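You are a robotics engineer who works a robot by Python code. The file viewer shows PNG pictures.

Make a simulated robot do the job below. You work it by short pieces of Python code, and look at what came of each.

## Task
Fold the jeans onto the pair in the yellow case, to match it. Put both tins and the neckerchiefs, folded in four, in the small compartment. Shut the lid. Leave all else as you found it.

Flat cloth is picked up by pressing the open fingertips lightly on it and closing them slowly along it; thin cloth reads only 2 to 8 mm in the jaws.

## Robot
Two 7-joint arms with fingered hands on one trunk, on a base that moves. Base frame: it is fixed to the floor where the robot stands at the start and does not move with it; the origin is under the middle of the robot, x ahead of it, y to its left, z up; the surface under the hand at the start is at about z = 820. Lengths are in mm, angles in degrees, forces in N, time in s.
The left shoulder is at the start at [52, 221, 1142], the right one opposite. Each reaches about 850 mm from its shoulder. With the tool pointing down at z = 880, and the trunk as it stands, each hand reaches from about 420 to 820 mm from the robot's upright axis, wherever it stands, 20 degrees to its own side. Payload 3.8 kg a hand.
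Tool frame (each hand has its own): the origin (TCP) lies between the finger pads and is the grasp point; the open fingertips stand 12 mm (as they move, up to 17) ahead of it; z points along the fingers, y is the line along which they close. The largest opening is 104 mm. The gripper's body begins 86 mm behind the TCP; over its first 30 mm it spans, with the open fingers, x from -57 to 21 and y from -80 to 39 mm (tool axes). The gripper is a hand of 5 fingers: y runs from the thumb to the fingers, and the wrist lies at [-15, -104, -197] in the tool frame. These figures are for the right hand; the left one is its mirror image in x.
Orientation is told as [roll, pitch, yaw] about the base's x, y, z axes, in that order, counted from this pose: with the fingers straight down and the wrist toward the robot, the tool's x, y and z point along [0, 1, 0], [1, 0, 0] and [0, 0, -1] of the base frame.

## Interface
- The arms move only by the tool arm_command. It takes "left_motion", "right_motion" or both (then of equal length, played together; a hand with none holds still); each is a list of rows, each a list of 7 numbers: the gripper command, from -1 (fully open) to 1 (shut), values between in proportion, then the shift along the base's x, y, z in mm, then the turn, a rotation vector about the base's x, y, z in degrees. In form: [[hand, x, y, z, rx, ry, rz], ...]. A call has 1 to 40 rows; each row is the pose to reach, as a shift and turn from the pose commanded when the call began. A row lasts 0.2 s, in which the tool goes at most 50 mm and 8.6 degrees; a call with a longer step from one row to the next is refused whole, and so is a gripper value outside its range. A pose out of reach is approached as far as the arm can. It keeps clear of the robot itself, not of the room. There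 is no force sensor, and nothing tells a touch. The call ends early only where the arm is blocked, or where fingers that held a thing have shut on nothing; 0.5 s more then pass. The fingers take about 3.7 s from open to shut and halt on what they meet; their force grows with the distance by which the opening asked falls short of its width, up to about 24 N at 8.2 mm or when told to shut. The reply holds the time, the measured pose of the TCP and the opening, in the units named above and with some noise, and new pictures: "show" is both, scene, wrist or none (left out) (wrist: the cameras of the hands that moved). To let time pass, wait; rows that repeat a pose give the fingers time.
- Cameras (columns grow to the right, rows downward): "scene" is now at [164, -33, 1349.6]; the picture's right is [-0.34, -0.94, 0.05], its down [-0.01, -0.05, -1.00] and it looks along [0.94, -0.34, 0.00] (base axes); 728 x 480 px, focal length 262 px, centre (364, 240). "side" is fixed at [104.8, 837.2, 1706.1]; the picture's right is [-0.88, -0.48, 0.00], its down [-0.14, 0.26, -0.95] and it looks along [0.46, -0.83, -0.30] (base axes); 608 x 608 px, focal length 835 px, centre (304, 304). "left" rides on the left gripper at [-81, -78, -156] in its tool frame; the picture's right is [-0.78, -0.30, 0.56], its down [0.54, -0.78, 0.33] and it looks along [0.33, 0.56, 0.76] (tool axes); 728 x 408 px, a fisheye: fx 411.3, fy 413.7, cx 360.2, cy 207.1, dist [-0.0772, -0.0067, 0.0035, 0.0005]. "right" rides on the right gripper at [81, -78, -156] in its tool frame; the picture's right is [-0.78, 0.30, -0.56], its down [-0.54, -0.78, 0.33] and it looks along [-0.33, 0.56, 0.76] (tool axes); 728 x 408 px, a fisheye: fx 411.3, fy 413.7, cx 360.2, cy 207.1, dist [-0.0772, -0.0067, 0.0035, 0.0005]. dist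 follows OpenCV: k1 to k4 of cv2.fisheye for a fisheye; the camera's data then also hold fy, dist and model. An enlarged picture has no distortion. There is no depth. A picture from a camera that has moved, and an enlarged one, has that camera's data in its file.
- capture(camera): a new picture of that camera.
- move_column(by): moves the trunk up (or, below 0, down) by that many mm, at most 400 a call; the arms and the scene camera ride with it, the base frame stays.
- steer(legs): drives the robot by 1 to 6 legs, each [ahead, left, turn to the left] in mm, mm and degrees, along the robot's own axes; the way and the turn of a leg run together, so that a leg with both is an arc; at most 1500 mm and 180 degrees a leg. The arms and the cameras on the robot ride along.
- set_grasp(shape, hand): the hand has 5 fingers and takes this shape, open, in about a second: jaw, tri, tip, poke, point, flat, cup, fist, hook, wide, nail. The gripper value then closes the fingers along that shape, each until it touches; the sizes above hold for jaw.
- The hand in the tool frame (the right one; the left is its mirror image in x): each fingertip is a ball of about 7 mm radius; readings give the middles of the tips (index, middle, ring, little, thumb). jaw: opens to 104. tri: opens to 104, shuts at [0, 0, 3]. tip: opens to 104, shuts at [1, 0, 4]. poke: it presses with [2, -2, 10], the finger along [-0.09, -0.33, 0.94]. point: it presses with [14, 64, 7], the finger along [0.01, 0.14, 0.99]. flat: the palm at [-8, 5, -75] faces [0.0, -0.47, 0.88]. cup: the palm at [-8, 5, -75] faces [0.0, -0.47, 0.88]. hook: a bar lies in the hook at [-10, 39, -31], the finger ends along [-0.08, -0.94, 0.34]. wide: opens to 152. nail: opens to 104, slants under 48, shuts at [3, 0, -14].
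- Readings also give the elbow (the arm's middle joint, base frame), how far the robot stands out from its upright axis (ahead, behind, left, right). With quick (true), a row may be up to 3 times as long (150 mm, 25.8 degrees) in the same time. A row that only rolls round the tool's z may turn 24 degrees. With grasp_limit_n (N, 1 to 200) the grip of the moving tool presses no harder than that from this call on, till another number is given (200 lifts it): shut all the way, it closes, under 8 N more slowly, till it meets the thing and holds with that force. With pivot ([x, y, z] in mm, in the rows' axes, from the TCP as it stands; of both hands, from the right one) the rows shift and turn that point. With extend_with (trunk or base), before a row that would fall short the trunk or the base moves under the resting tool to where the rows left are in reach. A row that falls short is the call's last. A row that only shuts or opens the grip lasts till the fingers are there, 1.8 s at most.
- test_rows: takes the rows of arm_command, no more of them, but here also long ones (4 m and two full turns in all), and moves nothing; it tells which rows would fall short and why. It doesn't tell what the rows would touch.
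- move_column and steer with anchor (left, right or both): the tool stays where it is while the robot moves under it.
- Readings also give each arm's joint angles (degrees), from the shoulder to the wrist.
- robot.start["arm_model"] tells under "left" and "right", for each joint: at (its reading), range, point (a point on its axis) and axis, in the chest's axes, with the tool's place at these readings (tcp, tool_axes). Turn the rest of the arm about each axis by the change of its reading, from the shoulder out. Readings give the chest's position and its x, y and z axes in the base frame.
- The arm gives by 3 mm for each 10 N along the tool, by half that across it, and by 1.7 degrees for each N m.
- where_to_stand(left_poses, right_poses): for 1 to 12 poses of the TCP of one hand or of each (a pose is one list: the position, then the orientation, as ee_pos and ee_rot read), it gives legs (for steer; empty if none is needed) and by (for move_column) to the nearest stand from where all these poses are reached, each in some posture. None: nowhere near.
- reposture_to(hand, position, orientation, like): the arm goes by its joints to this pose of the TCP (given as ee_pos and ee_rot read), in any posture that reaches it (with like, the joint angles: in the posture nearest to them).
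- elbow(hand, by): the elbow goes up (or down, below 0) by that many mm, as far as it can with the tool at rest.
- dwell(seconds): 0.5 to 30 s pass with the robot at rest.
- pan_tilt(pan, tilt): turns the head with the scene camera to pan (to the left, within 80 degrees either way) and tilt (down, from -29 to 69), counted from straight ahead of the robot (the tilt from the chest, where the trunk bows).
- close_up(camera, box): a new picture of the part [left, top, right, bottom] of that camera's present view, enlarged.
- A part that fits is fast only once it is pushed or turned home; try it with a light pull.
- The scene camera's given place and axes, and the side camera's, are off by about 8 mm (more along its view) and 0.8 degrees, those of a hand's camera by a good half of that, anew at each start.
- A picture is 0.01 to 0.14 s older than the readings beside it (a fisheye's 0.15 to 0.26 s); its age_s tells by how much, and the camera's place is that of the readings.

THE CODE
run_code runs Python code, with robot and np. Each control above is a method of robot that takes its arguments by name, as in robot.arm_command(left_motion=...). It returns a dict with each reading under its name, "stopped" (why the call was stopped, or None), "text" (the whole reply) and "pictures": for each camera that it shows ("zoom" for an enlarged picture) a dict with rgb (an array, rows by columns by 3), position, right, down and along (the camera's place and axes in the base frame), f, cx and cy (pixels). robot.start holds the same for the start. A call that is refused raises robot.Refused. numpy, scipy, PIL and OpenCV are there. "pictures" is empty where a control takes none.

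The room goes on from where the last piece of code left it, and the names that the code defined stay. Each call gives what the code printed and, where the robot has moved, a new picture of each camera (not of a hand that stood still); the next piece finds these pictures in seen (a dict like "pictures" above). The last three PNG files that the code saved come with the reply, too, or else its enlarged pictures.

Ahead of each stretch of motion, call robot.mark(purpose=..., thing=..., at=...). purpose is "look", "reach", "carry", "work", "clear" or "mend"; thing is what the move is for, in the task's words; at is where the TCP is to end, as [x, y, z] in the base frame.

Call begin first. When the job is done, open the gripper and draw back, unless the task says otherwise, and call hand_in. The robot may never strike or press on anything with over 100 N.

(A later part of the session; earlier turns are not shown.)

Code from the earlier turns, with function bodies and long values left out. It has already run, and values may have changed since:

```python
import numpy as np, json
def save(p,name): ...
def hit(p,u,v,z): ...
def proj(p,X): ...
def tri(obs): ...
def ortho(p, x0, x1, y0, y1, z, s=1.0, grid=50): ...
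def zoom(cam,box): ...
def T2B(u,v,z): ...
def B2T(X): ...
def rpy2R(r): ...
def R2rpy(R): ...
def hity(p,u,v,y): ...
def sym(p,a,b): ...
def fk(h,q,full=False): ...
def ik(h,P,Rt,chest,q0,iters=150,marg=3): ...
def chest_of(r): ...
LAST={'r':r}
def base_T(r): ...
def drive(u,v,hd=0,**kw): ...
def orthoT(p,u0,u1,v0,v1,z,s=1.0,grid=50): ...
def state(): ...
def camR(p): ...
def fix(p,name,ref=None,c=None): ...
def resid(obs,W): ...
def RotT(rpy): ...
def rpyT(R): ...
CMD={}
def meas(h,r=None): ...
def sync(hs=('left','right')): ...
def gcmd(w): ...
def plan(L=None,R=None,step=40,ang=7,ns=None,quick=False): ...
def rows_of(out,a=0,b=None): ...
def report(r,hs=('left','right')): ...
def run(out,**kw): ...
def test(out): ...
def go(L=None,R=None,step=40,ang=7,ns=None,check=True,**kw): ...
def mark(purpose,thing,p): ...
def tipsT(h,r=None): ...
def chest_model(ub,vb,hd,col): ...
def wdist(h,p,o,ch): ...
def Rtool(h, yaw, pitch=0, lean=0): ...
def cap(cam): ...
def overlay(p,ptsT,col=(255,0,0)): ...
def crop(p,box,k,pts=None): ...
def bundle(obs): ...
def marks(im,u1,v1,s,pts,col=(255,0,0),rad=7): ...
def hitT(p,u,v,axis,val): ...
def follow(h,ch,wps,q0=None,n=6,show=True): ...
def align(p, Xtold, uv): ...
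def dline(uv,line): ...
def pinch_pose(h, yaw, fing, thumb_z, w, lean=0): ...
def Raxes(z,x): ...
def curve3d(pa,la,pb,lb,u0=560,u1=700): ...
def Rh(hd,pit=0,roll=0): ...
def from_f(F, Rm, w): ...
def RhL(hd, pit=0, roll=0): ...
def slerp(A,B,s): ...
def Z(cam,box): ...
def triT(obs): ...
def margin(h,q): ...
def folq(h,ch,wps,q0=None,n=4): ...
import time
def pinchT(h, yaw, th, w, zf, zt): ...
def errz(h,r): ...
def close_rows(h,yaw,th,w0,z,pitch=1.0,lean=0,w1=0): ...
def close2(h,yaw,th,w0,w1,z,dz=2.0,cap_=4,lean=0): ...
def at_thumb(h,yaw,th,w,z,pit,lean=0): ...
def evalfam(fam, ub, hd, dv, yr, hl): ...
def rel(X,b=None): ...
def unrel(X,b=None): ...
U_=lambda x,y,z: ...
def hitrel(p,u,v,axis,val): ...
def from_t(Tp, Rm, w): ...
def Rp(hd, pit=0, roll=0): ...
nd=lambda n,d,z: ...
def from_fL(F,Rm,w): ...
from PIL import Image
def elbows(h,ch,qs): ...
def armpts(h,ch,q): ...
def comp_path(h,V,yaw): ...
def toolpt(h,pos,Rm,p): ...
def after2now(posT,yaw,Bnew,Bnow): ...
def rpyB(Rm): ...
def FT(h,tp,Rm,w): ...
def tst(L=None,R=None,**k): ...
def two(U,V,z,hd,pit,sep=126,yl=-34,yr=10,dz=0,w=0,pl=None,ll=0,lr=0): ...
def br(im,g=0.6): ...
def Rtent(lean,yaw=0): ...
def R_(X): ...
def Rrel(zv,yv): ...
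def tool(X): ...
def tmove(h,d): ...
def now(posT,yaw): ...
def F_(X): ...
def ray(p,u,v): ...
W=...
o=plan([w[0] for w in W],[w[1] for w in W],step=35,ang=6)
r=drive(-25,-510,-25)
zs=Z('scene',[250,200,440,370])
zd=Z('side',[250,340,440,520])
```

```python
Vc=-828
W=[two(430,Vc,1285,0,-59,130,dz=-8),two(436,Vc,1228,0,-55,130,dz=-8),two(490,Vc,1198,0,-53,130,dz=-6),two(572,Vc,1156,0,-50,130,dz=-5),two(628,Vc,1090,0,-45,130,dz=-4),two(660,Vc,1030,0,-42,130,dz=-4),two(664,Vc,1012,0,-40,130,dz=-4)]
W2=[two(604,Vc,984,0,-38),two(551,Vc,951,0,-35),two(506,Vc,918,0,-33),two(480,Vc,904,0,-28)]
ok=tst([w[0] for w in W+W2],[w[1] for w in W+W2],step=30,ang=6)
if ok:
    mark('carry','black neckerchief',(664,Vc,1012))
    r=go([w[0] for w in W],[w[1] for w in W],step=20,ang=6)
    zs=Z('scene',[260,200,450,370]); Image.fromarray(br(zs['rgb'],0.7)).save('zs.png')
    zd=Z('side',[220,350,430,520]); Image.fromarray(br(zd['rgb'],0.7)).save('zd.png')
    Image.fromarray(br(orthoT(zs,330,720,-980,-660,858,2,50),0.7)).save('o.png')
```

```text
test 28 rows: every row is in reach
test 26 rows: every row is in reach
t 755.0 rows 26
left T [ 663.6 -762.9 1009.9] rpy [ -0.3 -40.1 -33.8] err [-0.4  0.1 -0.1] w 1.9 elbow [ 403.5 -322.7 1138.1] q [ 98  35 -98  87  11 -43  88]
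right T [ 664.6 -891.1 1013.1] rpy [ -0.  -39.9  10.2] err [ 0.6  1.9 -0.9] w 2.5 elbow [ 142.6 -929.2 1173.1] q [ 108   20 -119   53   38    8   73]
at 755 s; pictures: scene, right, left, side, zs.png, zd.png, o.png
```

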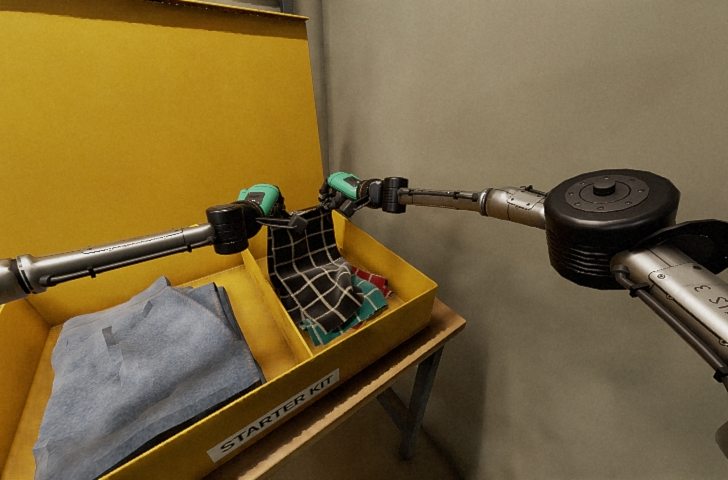

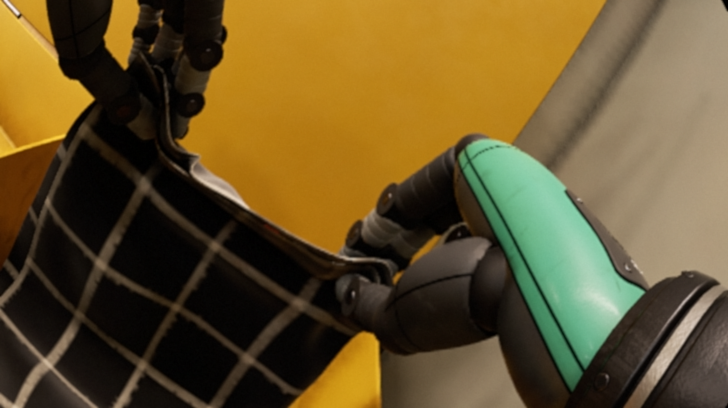

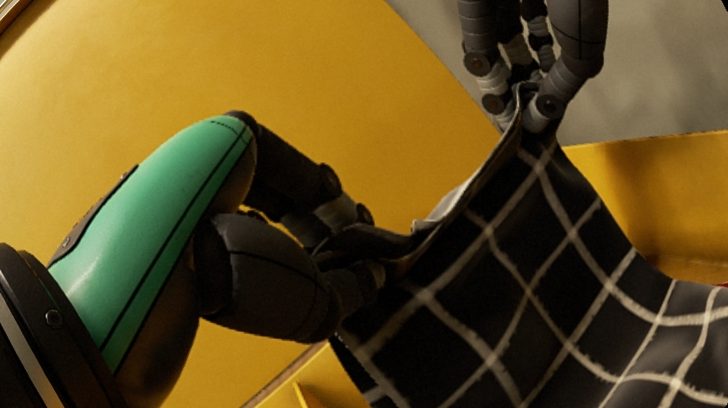

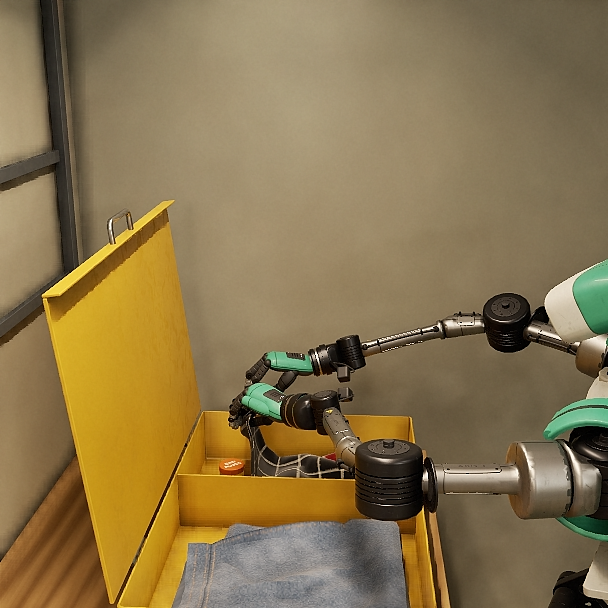

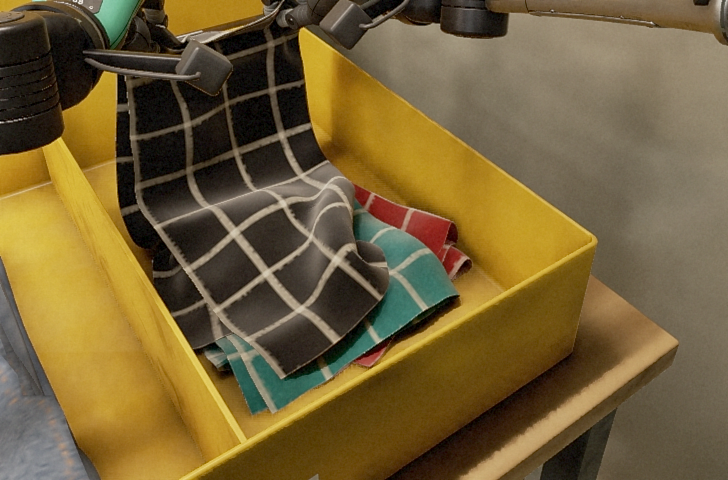

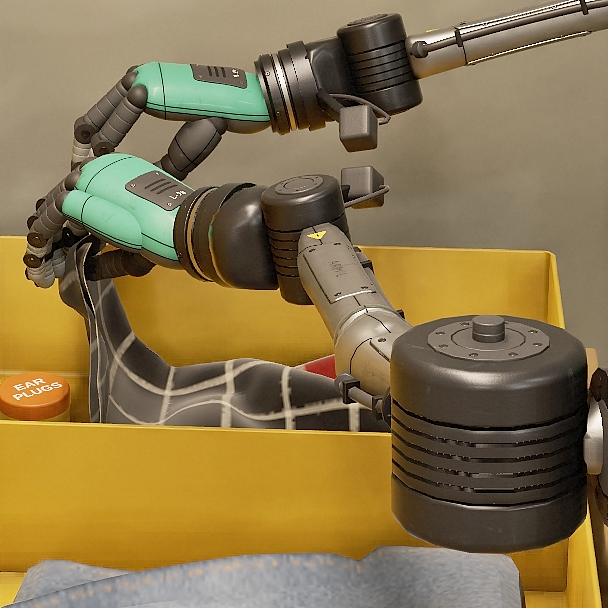

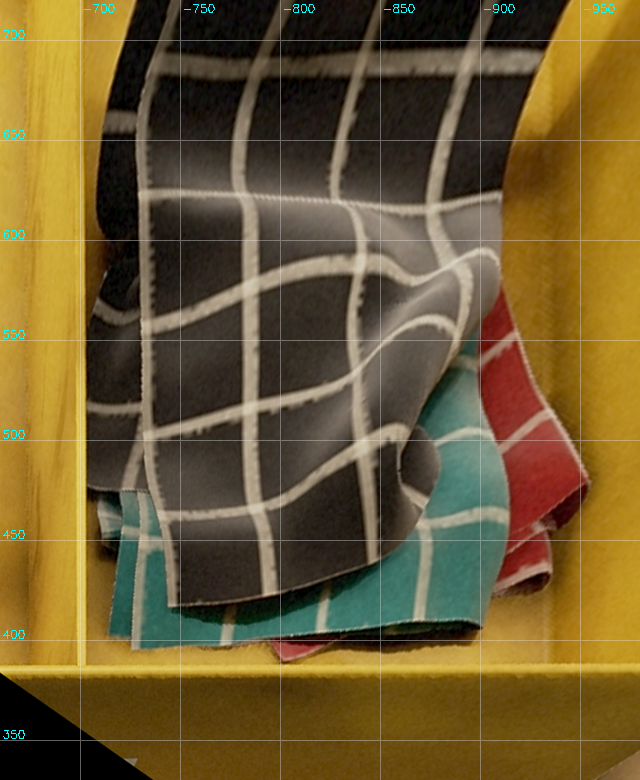

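```python
mark('mend','black neckerchief',(260,Vc,1060))
W=[two(610,Vc,1110,0,-46,130,dz=-4),two(530,Vc,1240,0,-55,130,dz=-6),two(440,Vc+6,1352,0,-62,130,dz=-6)]
r=go([w[0] for w in W],[w[1] for w in W],step=35,ang=6)
r=drive(-215,-515,-25); sync(); report(r); BS=base_T(r)
zs=Z('scene',[230,0,480,330]); Image.fromarray(br(zs['rgb'],0.65)).save('zs.png')
```

```text
test 14 rows: every row is in reach
t 758.5 rows 14
left T [ 438.3 -756.3 1349.7] rpy [ -0.4 -62.  -33.8] err [-1.7  0.7  0.7] w 1.9 elbow [ 372.2 -318.1 1272. ] q [127  33 -80 116  26 -79  81]
right T [ 438.8 -885.5 1355.7] rpy [ -0.2 -62.1  10.1] err [-1.2  1.5  0.7] w 2.5 elbow [ -91.7 -998.8 1280. ] q [ 158   60 -125  106   48   -6   72]
base T [-215.7 -512.1  -24.9] stopped None
left T [ 259.9 -745.7 1349.4] rpy [ -0.5 -62.  -33.1] err [0. 0. 0.] w 1.9 elbow [ 188.3 -308.4 1272.1] q [127  33 -80 116  26 -79  81]
right T [ 262.  -874.8 1355.1] rpy [ -0.2 -62.   10.8] err [0. 0. 0.] w 2.5 elbow [-269.4 -994.2 1280. ] q [ 158   59 -125  106   48   -5   72]
at 762 s; pictures: scene, right, left, side, zs.png
```

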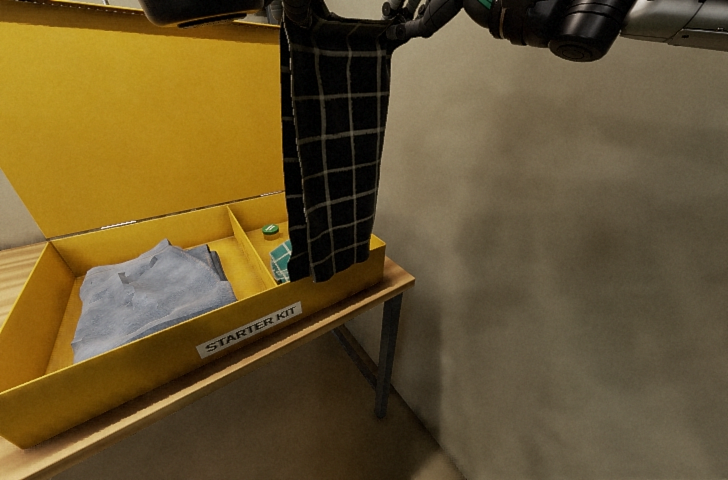

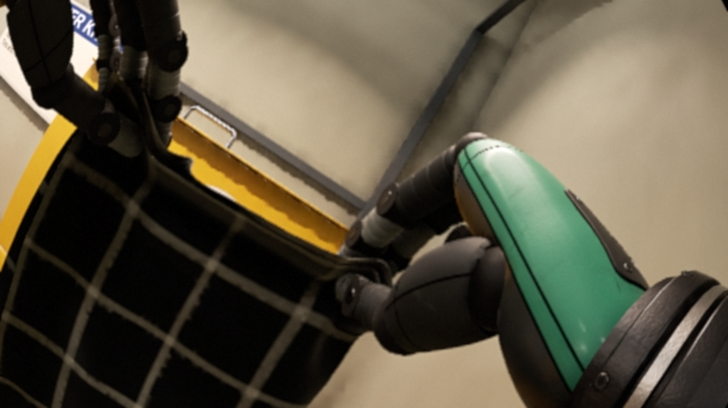

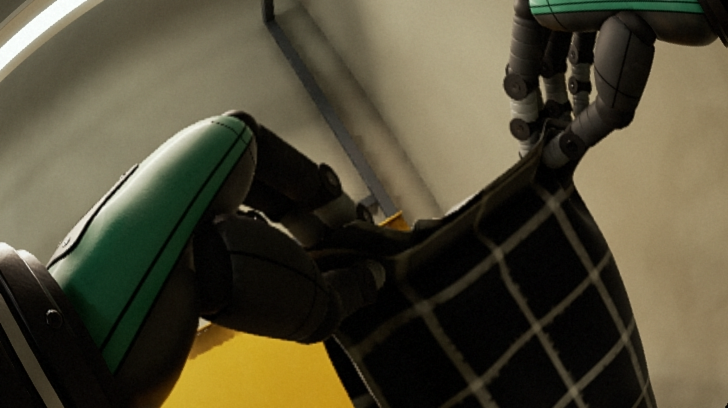

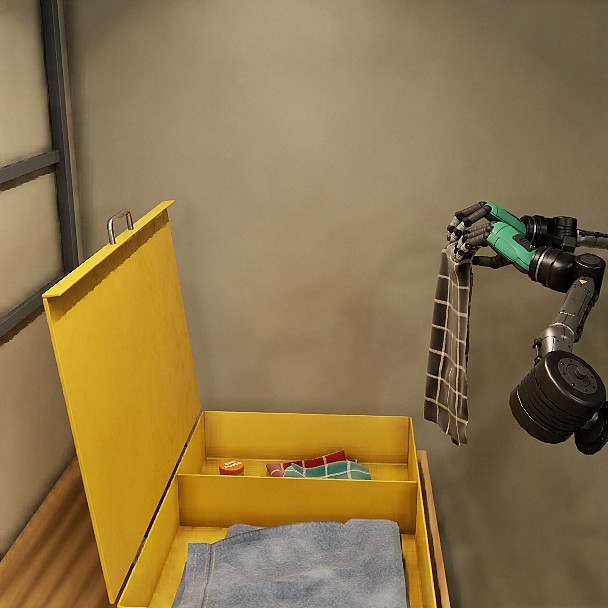

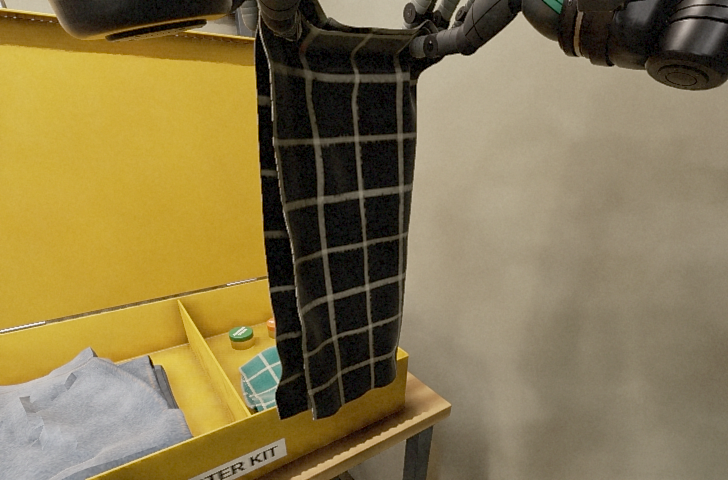

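```python
W=[two(228,Vc+4,1280,-10,-58,130,yl=-28,yr=14,dz=-6),two(226,Vc+2,1150,-10,-50,130,yl=-28,yr=14,dz=-6),two(250,Vc,1065,-6,-46,130,yl=-30,yr=12,dz=-5),two(335,Vc,1045,0,-48,130,dz=-4)]
r=state(); ch=chest_of(r)
for i,h in enumerate(('left','right')):
    a=folq(h,ch,[w[i][:2] for w in W],r[h+'_joint angles']); print(a[:2],[np.round(armpts(h,ch,q)[3]) for q in a[2]])
o=plan([w[0] for w in W],[w[1] for w in W],step=28,ang=6)
if test(o):
    mark('mend','black neckerchief',(520,Vc,1045))
    r=run(o)
    zs=Z('scene',[260,150,460,400]); Image.fromarray(br(zs['rgb'],0.65)).save('zs.png')
```

```text
(np.float64(0.005440579892790545), 15.285144623613348) [array([ 198., -311., 1251.]), array([ 213., -318., 1203.]), array([ 218., -325., 1169.]), array([ 218., -310., 1157.])]
(np.float64(0.07719805558097032), 12.50989011868188) [array([ -310., -1011.,  1227.]), array([ -317., -1019.,  1187.]), array([ -282., -1025.,  1174.]), array([ -194., -1021.,  1146.])]
test 17 rows: every row is in reach
t 766.8 rows 17
left T [ 335.3 -763.4 1042.8] rpy [ -0.  -48.  -33.9] err [ 0.3 -0.4 -0.2] w 1.9 elbow [ 218.3 -310.5 1156.1] q [ 103   35 -102  116    1  -71   99]
right T [ 335.3 -892.5 1045.4] rpy [  0.4 -47.8   9.8] err [ 0.3  0.5 -1.6] w 2.5 elbow [ -193.6 -1020.8  1139.1] q [ 99  58 -97 101 -11  -8 101]
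at 767 s; pictures: scene, right, left, side, zs.png
```

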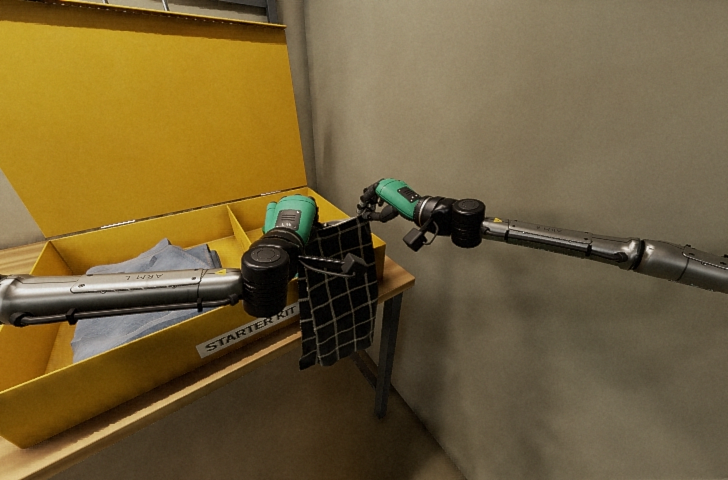

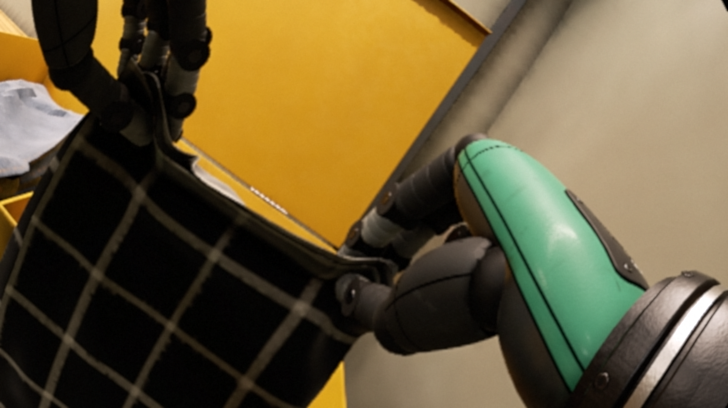

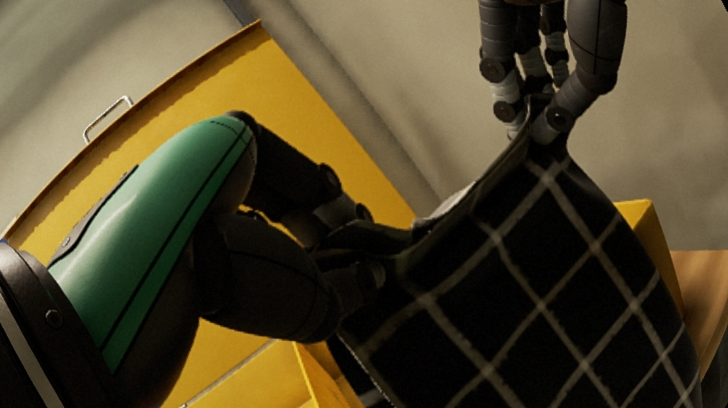

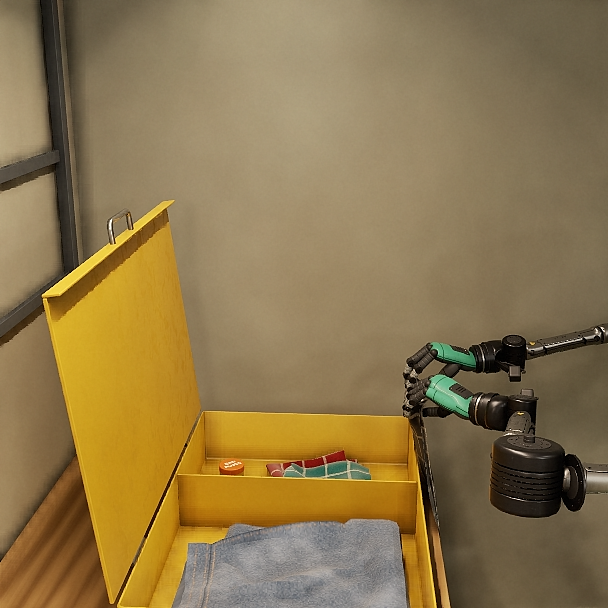

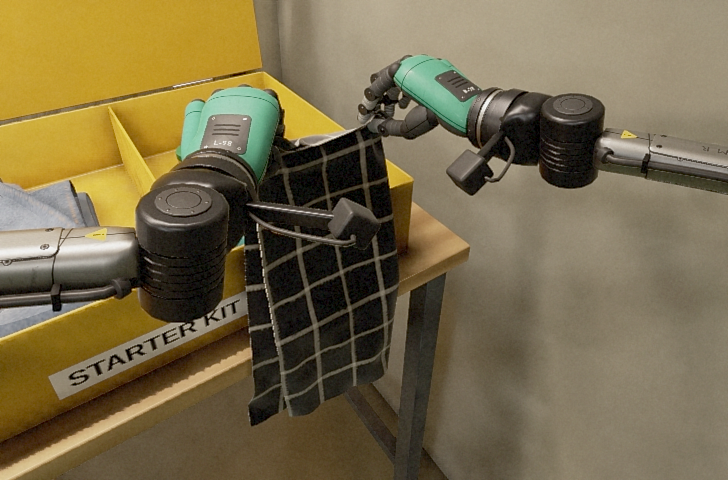

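```python
r=drive(-35,-512,-25); sync(); report(r); BS=base_T(r)
zs=Z('scene',[270,200,460,400]); Image.fromarray(br(zs['rgb'],0.65)).save('zs.png')
zd=Z('side',[270,350,470,540]); Image.fromarray(br(zd['rgb'],0.7)).save('zd.png')
```

```text
base T [ -32.9 -513.1  -24.9] stopped None
left T [ 518.4 -763.2 1043.2] rpy [  0.  -48.1 -33.9] err [0. 0. 0.] w 1.9 elbow [ 401.2 -310.7 1156.1] q [ 103   35 -102  116    1  -71   99]
right T [ 518.6 -892.  1045.4] rpy [  0.3 -47.9   9.7] err [0. 0. 0.] w 2.5 elbow [  -11.  -1019.9  1138.9] q [ 98  58 -97 101 -11  -9 101]
at 771 s; pictures: scene, right, left, side, zs.png, zd.png
```

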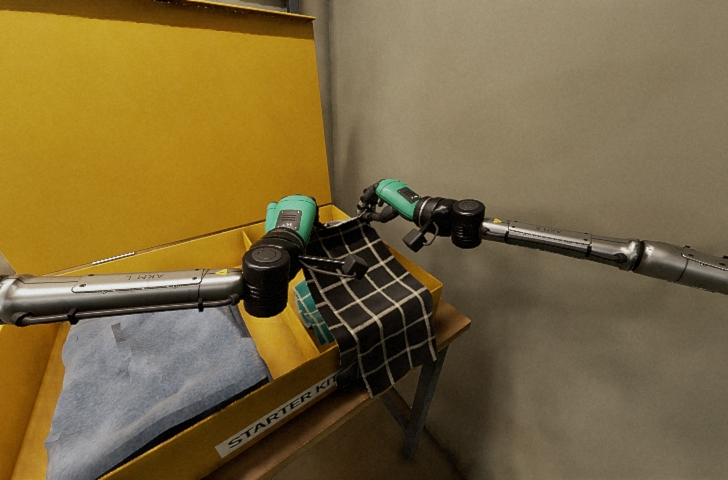

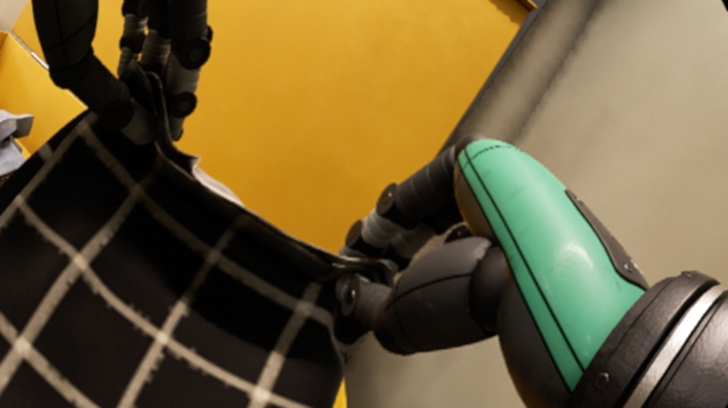

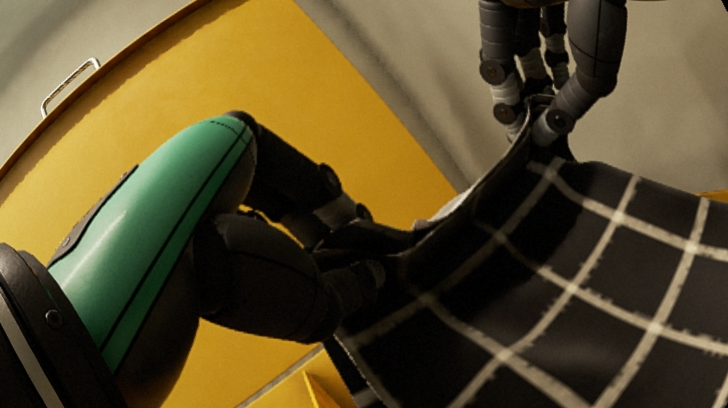

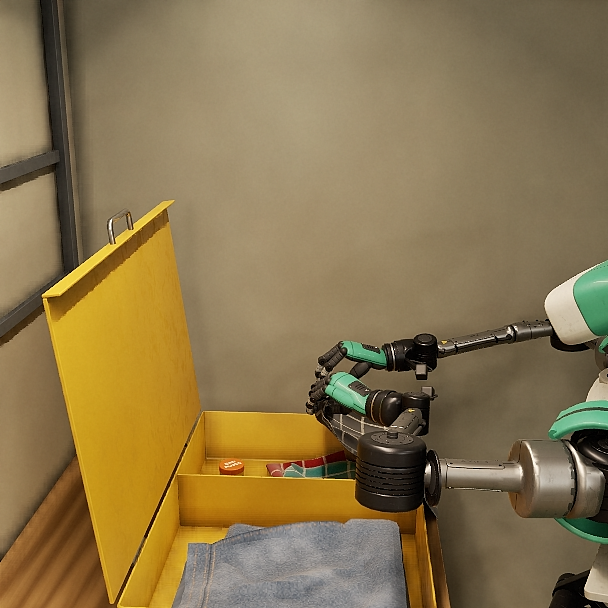

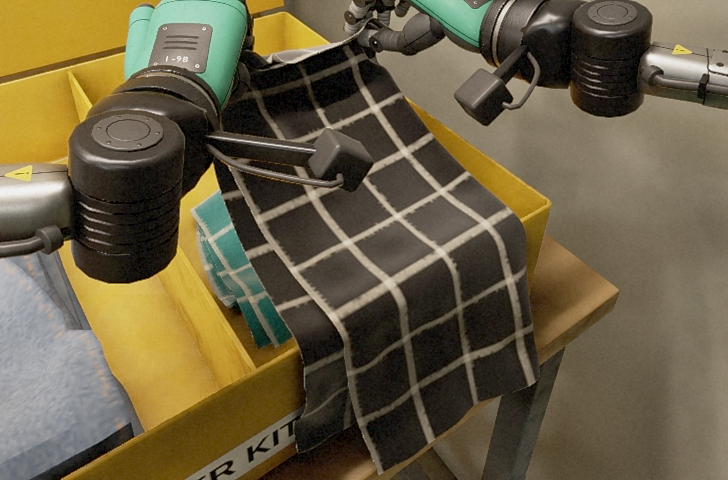

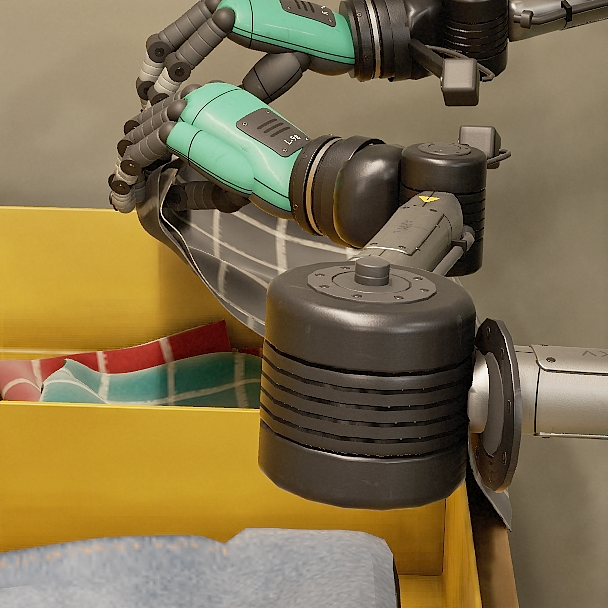

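```python
Vc=-830
W=[two(575,Vc,1090,0,-46,130,dz=-4),two(618,Vc,1125,0,-46,130,dz=-4),two(640,Vc,1105,0,-45,130,dz=-4),two(660,Vc,1055,0,-42,130,dz=-4),two(664,Vc,1014,0,-40,130,dz=-4)]
mark('carry','black neckerchief',(664,Vc,1014))
r=go([w[0] for w in W],[w[1] for w in W],step=16,ang=6)
zs=Z('scene',[265,200,455,370]); Image.fromarray(br(zs['rgb'],0.7)).save('zs.png')
zd=Z('side',[220,350,430,520]); Image.fromarray(br(zd['rgb'],0.7)).save('zd.png')
Image.fromarray(br(orthoT(zs,330,720,-980,-660,858,2,50),0.7)).save('o.png')
```

```text
test 18 rows: every row is in reach
t 774.9 rows 18
left T [ 663.2 -766.2 1012.6] rpy [ -0.4 -40.2 -33.9] err [-0.8 -1.2  0.6] w 1.9 elbow [ 402.7 -326.7 1149.9] q [ 102   32 -102   85   12  -43   91]
right T [ 663.3 -894.8 1016.6] rpy [  0.1 -40.3  10.3] err [-0.7  0.2  0.6] w 2.5 elbow [ 138.3 -934.1 1157.9] q [ 104   24 -110   54    4    7   99]
at 775 s; pictures: scene, right, left, side, zs.png, zd.png, o.png
```

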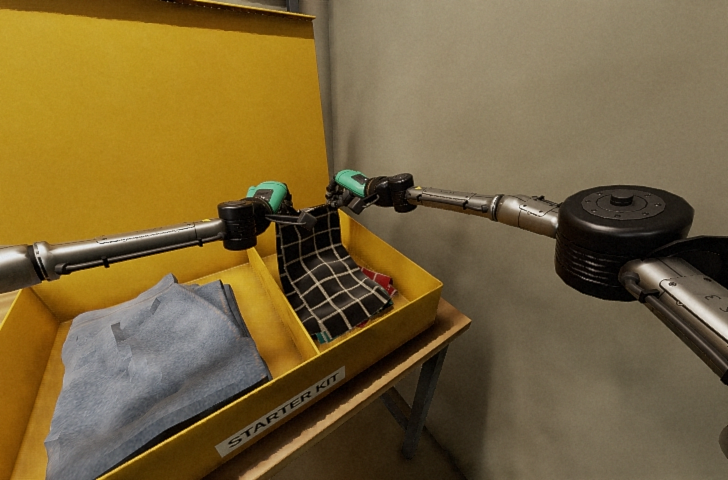

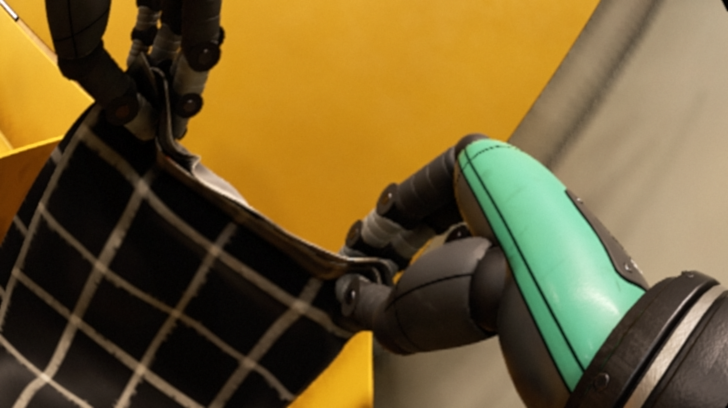

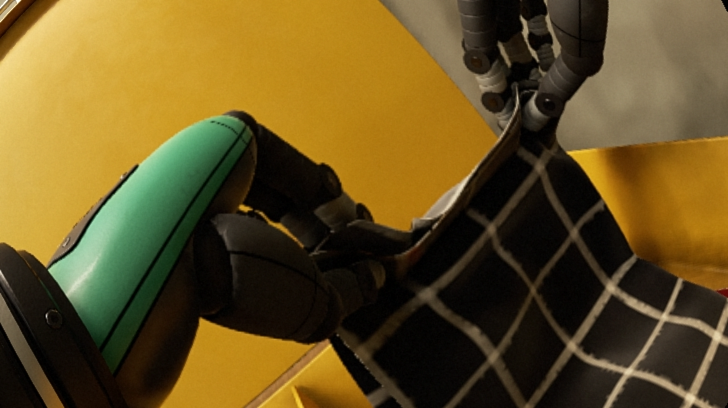

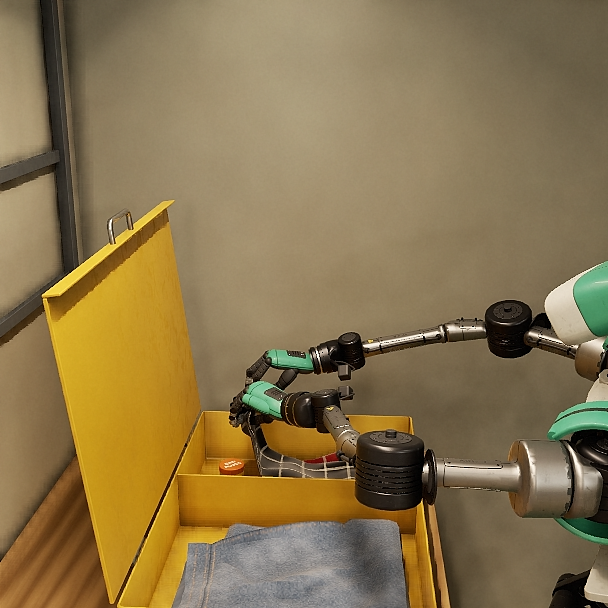

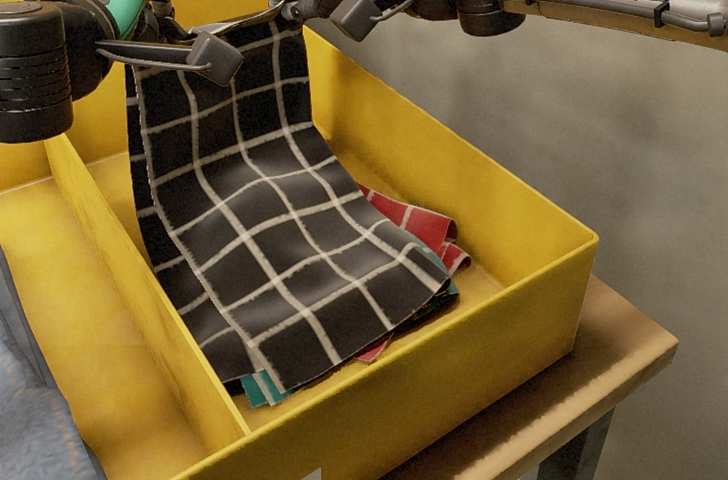

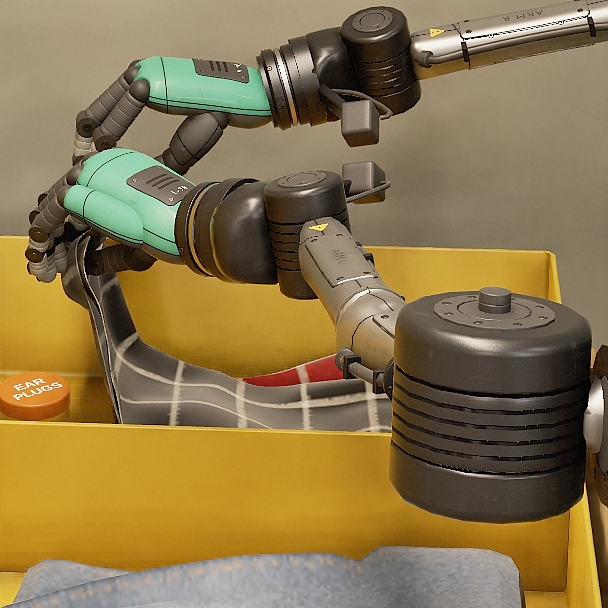

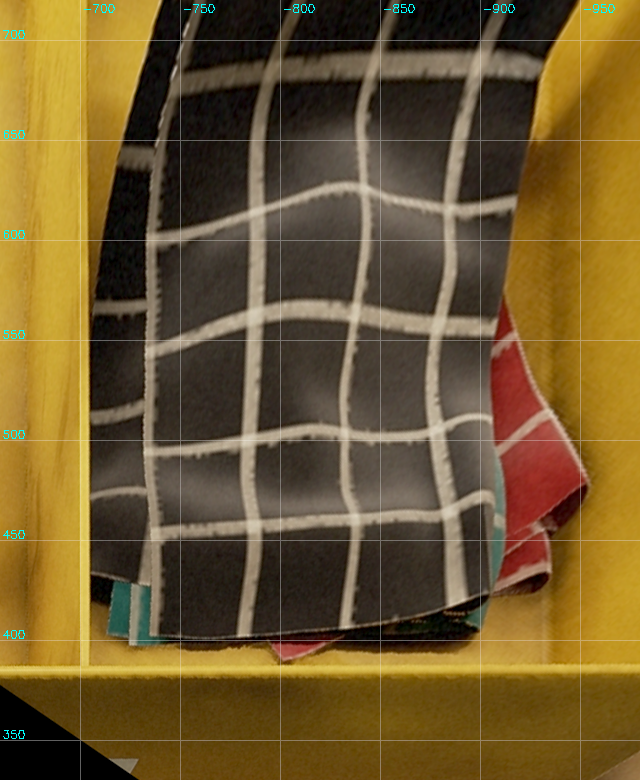

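```python
print(state())
import inspect
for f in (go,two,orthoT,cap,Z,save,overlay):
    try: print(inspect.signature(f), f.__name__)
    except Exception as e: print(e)
ps=cap('scene'); pl=cap('left'); pr=cap('right')
save(Image.fromarray(ps['rgb']),'a.png') if False else None
Image.fromarray(ps['rgb']).save('a.png');Image.fromarray(pl['rgb']).save('b.png');Image.fromarray(pr['rgb']).save('c.png')
```

```text
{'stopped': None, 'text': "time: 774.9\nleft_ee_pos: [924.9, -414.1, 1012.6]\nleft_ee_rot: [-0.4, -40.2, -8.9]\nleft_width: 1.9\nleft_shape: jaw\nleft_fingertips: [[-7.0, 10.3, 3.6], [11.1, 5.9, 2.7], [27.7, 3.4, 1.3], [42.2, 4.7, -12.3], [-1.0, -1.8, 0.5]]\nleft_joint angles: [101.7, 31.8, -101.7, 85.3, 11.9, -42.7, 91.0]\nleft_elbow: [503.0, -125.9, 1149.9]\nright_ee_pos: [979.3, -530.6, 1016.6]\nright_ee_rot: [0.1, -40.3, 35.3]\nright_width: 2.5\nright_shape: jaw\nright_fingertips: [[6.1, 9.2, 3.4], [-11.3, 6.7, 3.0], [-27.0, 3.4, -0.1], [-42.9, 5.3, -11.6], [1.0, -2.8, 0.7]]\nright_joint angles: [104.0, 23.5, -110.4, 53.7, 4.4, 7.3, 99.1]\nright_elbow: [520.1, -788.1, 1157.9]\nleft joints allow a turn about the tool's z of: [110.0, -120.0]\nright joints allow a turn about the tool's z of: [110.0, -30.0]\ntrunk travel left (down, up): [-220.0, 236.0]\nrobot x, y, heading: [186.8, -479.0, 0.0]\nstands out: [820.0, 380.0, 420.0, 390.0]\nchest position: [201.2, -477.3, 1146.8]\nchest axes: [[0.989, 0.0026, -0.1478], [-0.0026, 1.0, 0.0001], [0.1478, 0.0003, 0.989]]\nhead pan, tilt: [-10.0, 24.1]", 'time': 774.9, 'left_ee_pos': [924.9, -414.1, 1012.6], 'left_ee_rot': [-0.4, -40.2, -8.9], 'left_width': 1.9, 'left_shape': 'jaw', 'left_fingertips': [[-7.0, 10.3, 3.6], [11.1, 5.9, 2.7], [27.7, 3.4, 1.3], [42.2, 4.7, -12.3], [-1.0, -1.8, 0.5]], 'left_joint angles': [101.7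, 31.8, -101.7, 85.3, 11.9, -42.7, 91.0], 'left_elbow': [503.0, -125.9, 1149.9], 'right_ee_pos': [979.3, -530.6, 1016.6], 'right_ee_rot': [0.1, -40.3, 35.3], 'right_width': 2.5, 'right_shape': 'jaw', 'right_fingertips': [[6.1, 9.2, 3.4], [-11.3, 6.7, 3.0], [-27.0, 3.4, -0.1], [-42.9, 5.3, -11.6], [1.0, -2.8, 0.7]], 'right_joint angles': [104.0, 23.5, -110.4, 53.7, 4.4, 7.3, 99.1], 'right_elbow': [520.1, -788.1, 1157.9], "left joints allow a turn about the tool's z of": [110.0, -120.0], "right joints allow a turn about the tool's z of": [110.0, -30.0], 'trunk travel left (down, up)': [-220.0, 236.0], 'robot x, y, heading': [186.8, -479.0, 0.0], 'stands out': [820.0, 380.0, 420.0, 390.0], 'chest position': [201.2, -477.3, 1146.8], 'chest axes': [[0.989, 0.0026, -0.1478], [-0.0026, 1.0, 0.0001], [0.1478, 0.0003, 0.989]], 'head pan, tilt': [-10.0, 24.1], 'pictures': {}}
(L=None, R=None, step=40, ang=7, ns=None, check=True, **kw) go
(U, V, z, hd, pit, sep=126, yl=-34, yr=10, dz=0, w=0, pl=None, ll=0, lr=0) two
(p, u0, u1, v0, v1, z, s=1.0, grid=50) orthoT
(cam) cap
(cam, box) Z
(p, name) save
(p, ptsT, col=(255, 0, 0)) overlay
at 775 s; pictures: a.png, b.png, c.png
```

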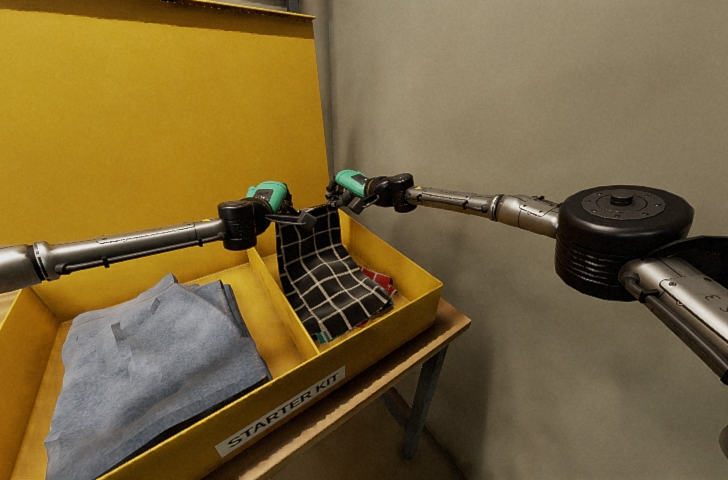

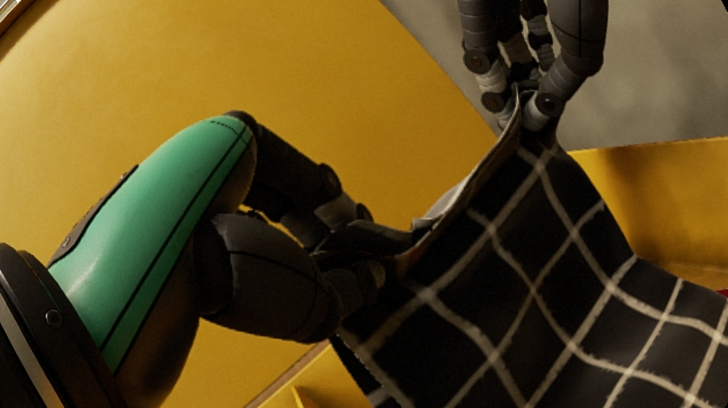

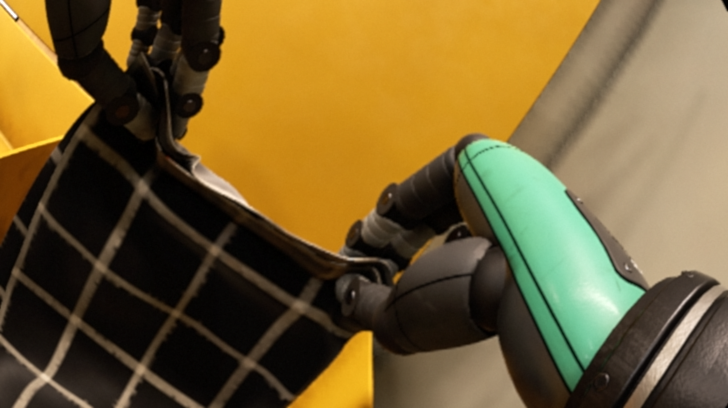

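```python
z=Z('scene',[240,170,450,360])
Image.fromarray(z['rgb']).save('a.png')
im=orthoT(z,350,750,-980,-640,862,2.0,50); 
try: im.save('b.png')
except Exception as e: Image.fromarray(im).save('b.png')
print(CMD['left'][0],CMD['right'][0])
W2=[two(630,-829,996,0,-38,130),two(581,-827,978,-1,-35,130),two(529,-825,950,-2,-32,130),two(487,-823,922,-3,-29,130)]
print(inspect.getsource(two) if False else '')
for w in W2+[two(447,-822,902,-3,-27,130)]: print(np.round(w[0][0]),np.round(w[1][0]))
print(tst([w[0] for w in W2+[two(447,-822,902,-3,-27,130)]],[w[1] for w in W2+[two(447,-822,902,-3,-27,130)]]))
```

```text
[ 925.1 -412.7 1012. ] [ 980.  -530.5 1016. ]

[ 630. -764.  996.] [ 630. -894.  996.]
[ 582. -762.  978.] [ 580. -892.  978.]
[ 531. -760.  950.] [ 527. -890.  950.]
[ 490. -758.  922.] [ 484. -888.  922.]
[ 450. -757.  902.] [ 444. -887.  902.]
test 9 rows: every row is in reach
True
at 775 s; pictures: scene, side, a.png, b.png
```

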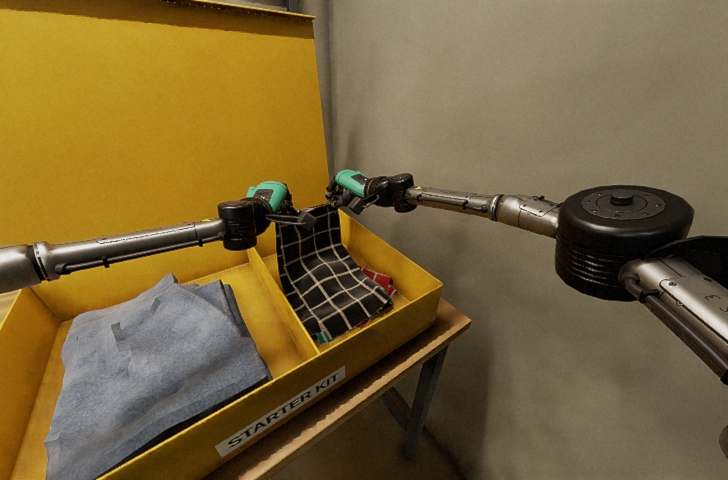

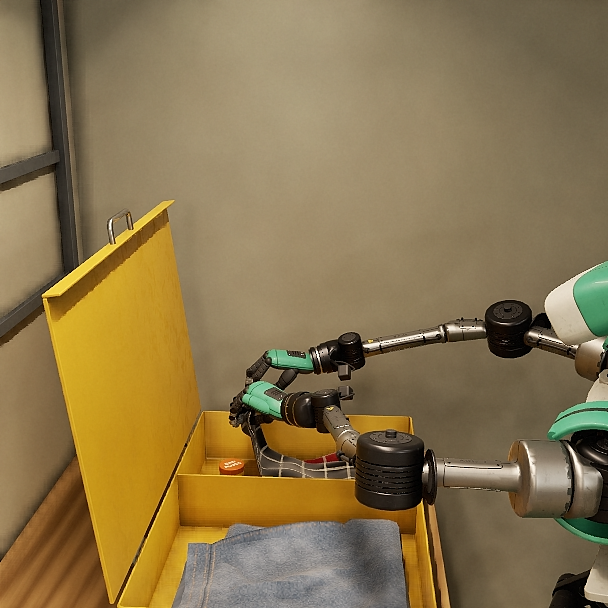

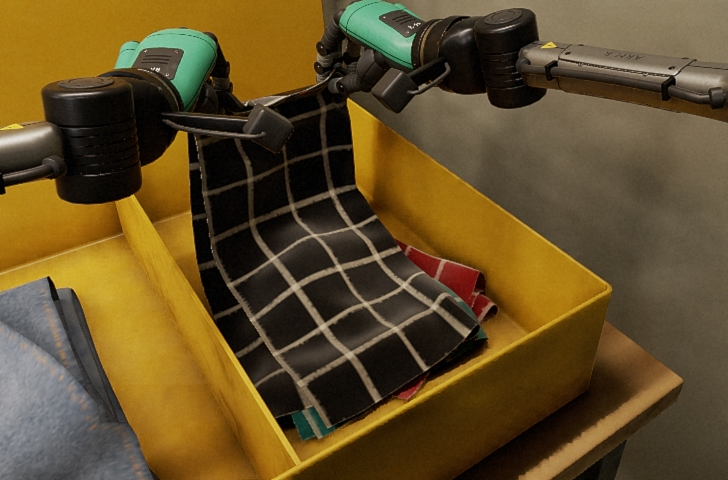

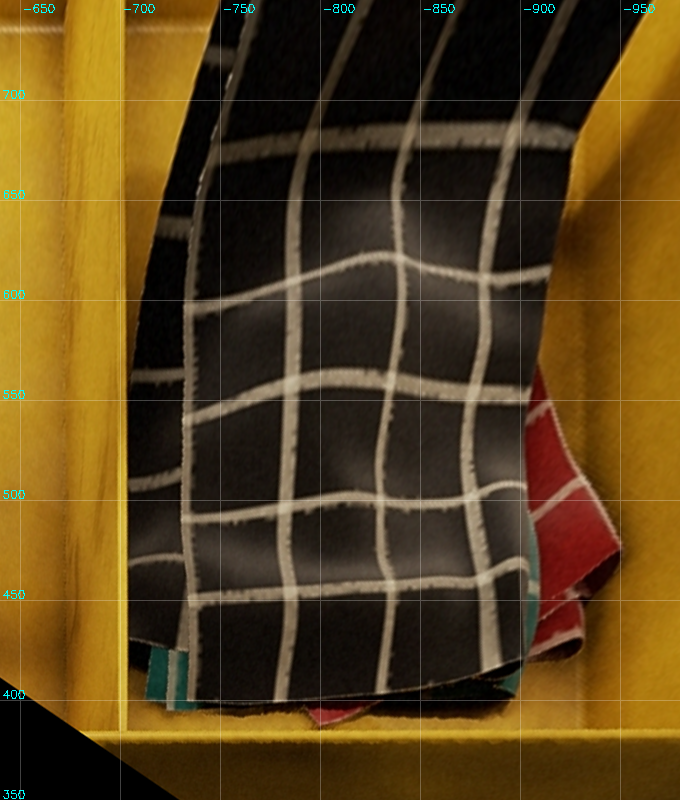

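```python
mark('work','black neckerchief (second fold)',(487,-823,922))
r=go([w[0] for w in W2],[w[1] for w in W2],step=22,ang=6)
report(r)
z=Z('scene',[240,170,450,380]); Image.fromarray(z['rgb']).save('a.png')
z2=Z('side',[180,360,440,520]); Image.fromarray(z2['rgb']).save('b.png')
```

```text
test 11 rows: every row is in reach
t 777.9 rows 11
left T [ 488.5 -758.8  922.4] rpy [  0.1 -29.2 -37. ] err [-1.9 -0.7  0.4] w 1.9 elbow [ 402.5 -320.  1128. ] q [  97   33 -105  112   13  -65   95]
right T [ 483.2 -886.9  922.1] rpy [  0.3 -29.2   6.9] err [-0.4  1.   0.1] w 2.2 elbow [   12.9 -1011.   1180.9] q [ 115   52 -127  103    3  -14   99]
left T [ 488.5 -758.8  922.4] rpy [  0.1 -29.2 -37. ] err [-1.9 -0.7  0.4] w 1.9 elbow [ 402.5 -320.  1128. ] q [  97   33 -105  112   13  -65   95]
right T [ 483.2 -886.9  922.1] rpy [  0.3 -29.2   6.9] err [-0.4  1.   0.1] w 2.2 elbow [   12.9 -1011.   1180.9] q [ 115   52 -127  103    3  -14   99]
at 778 s; pictures: scene, right, left, side, a.png, b.png
```

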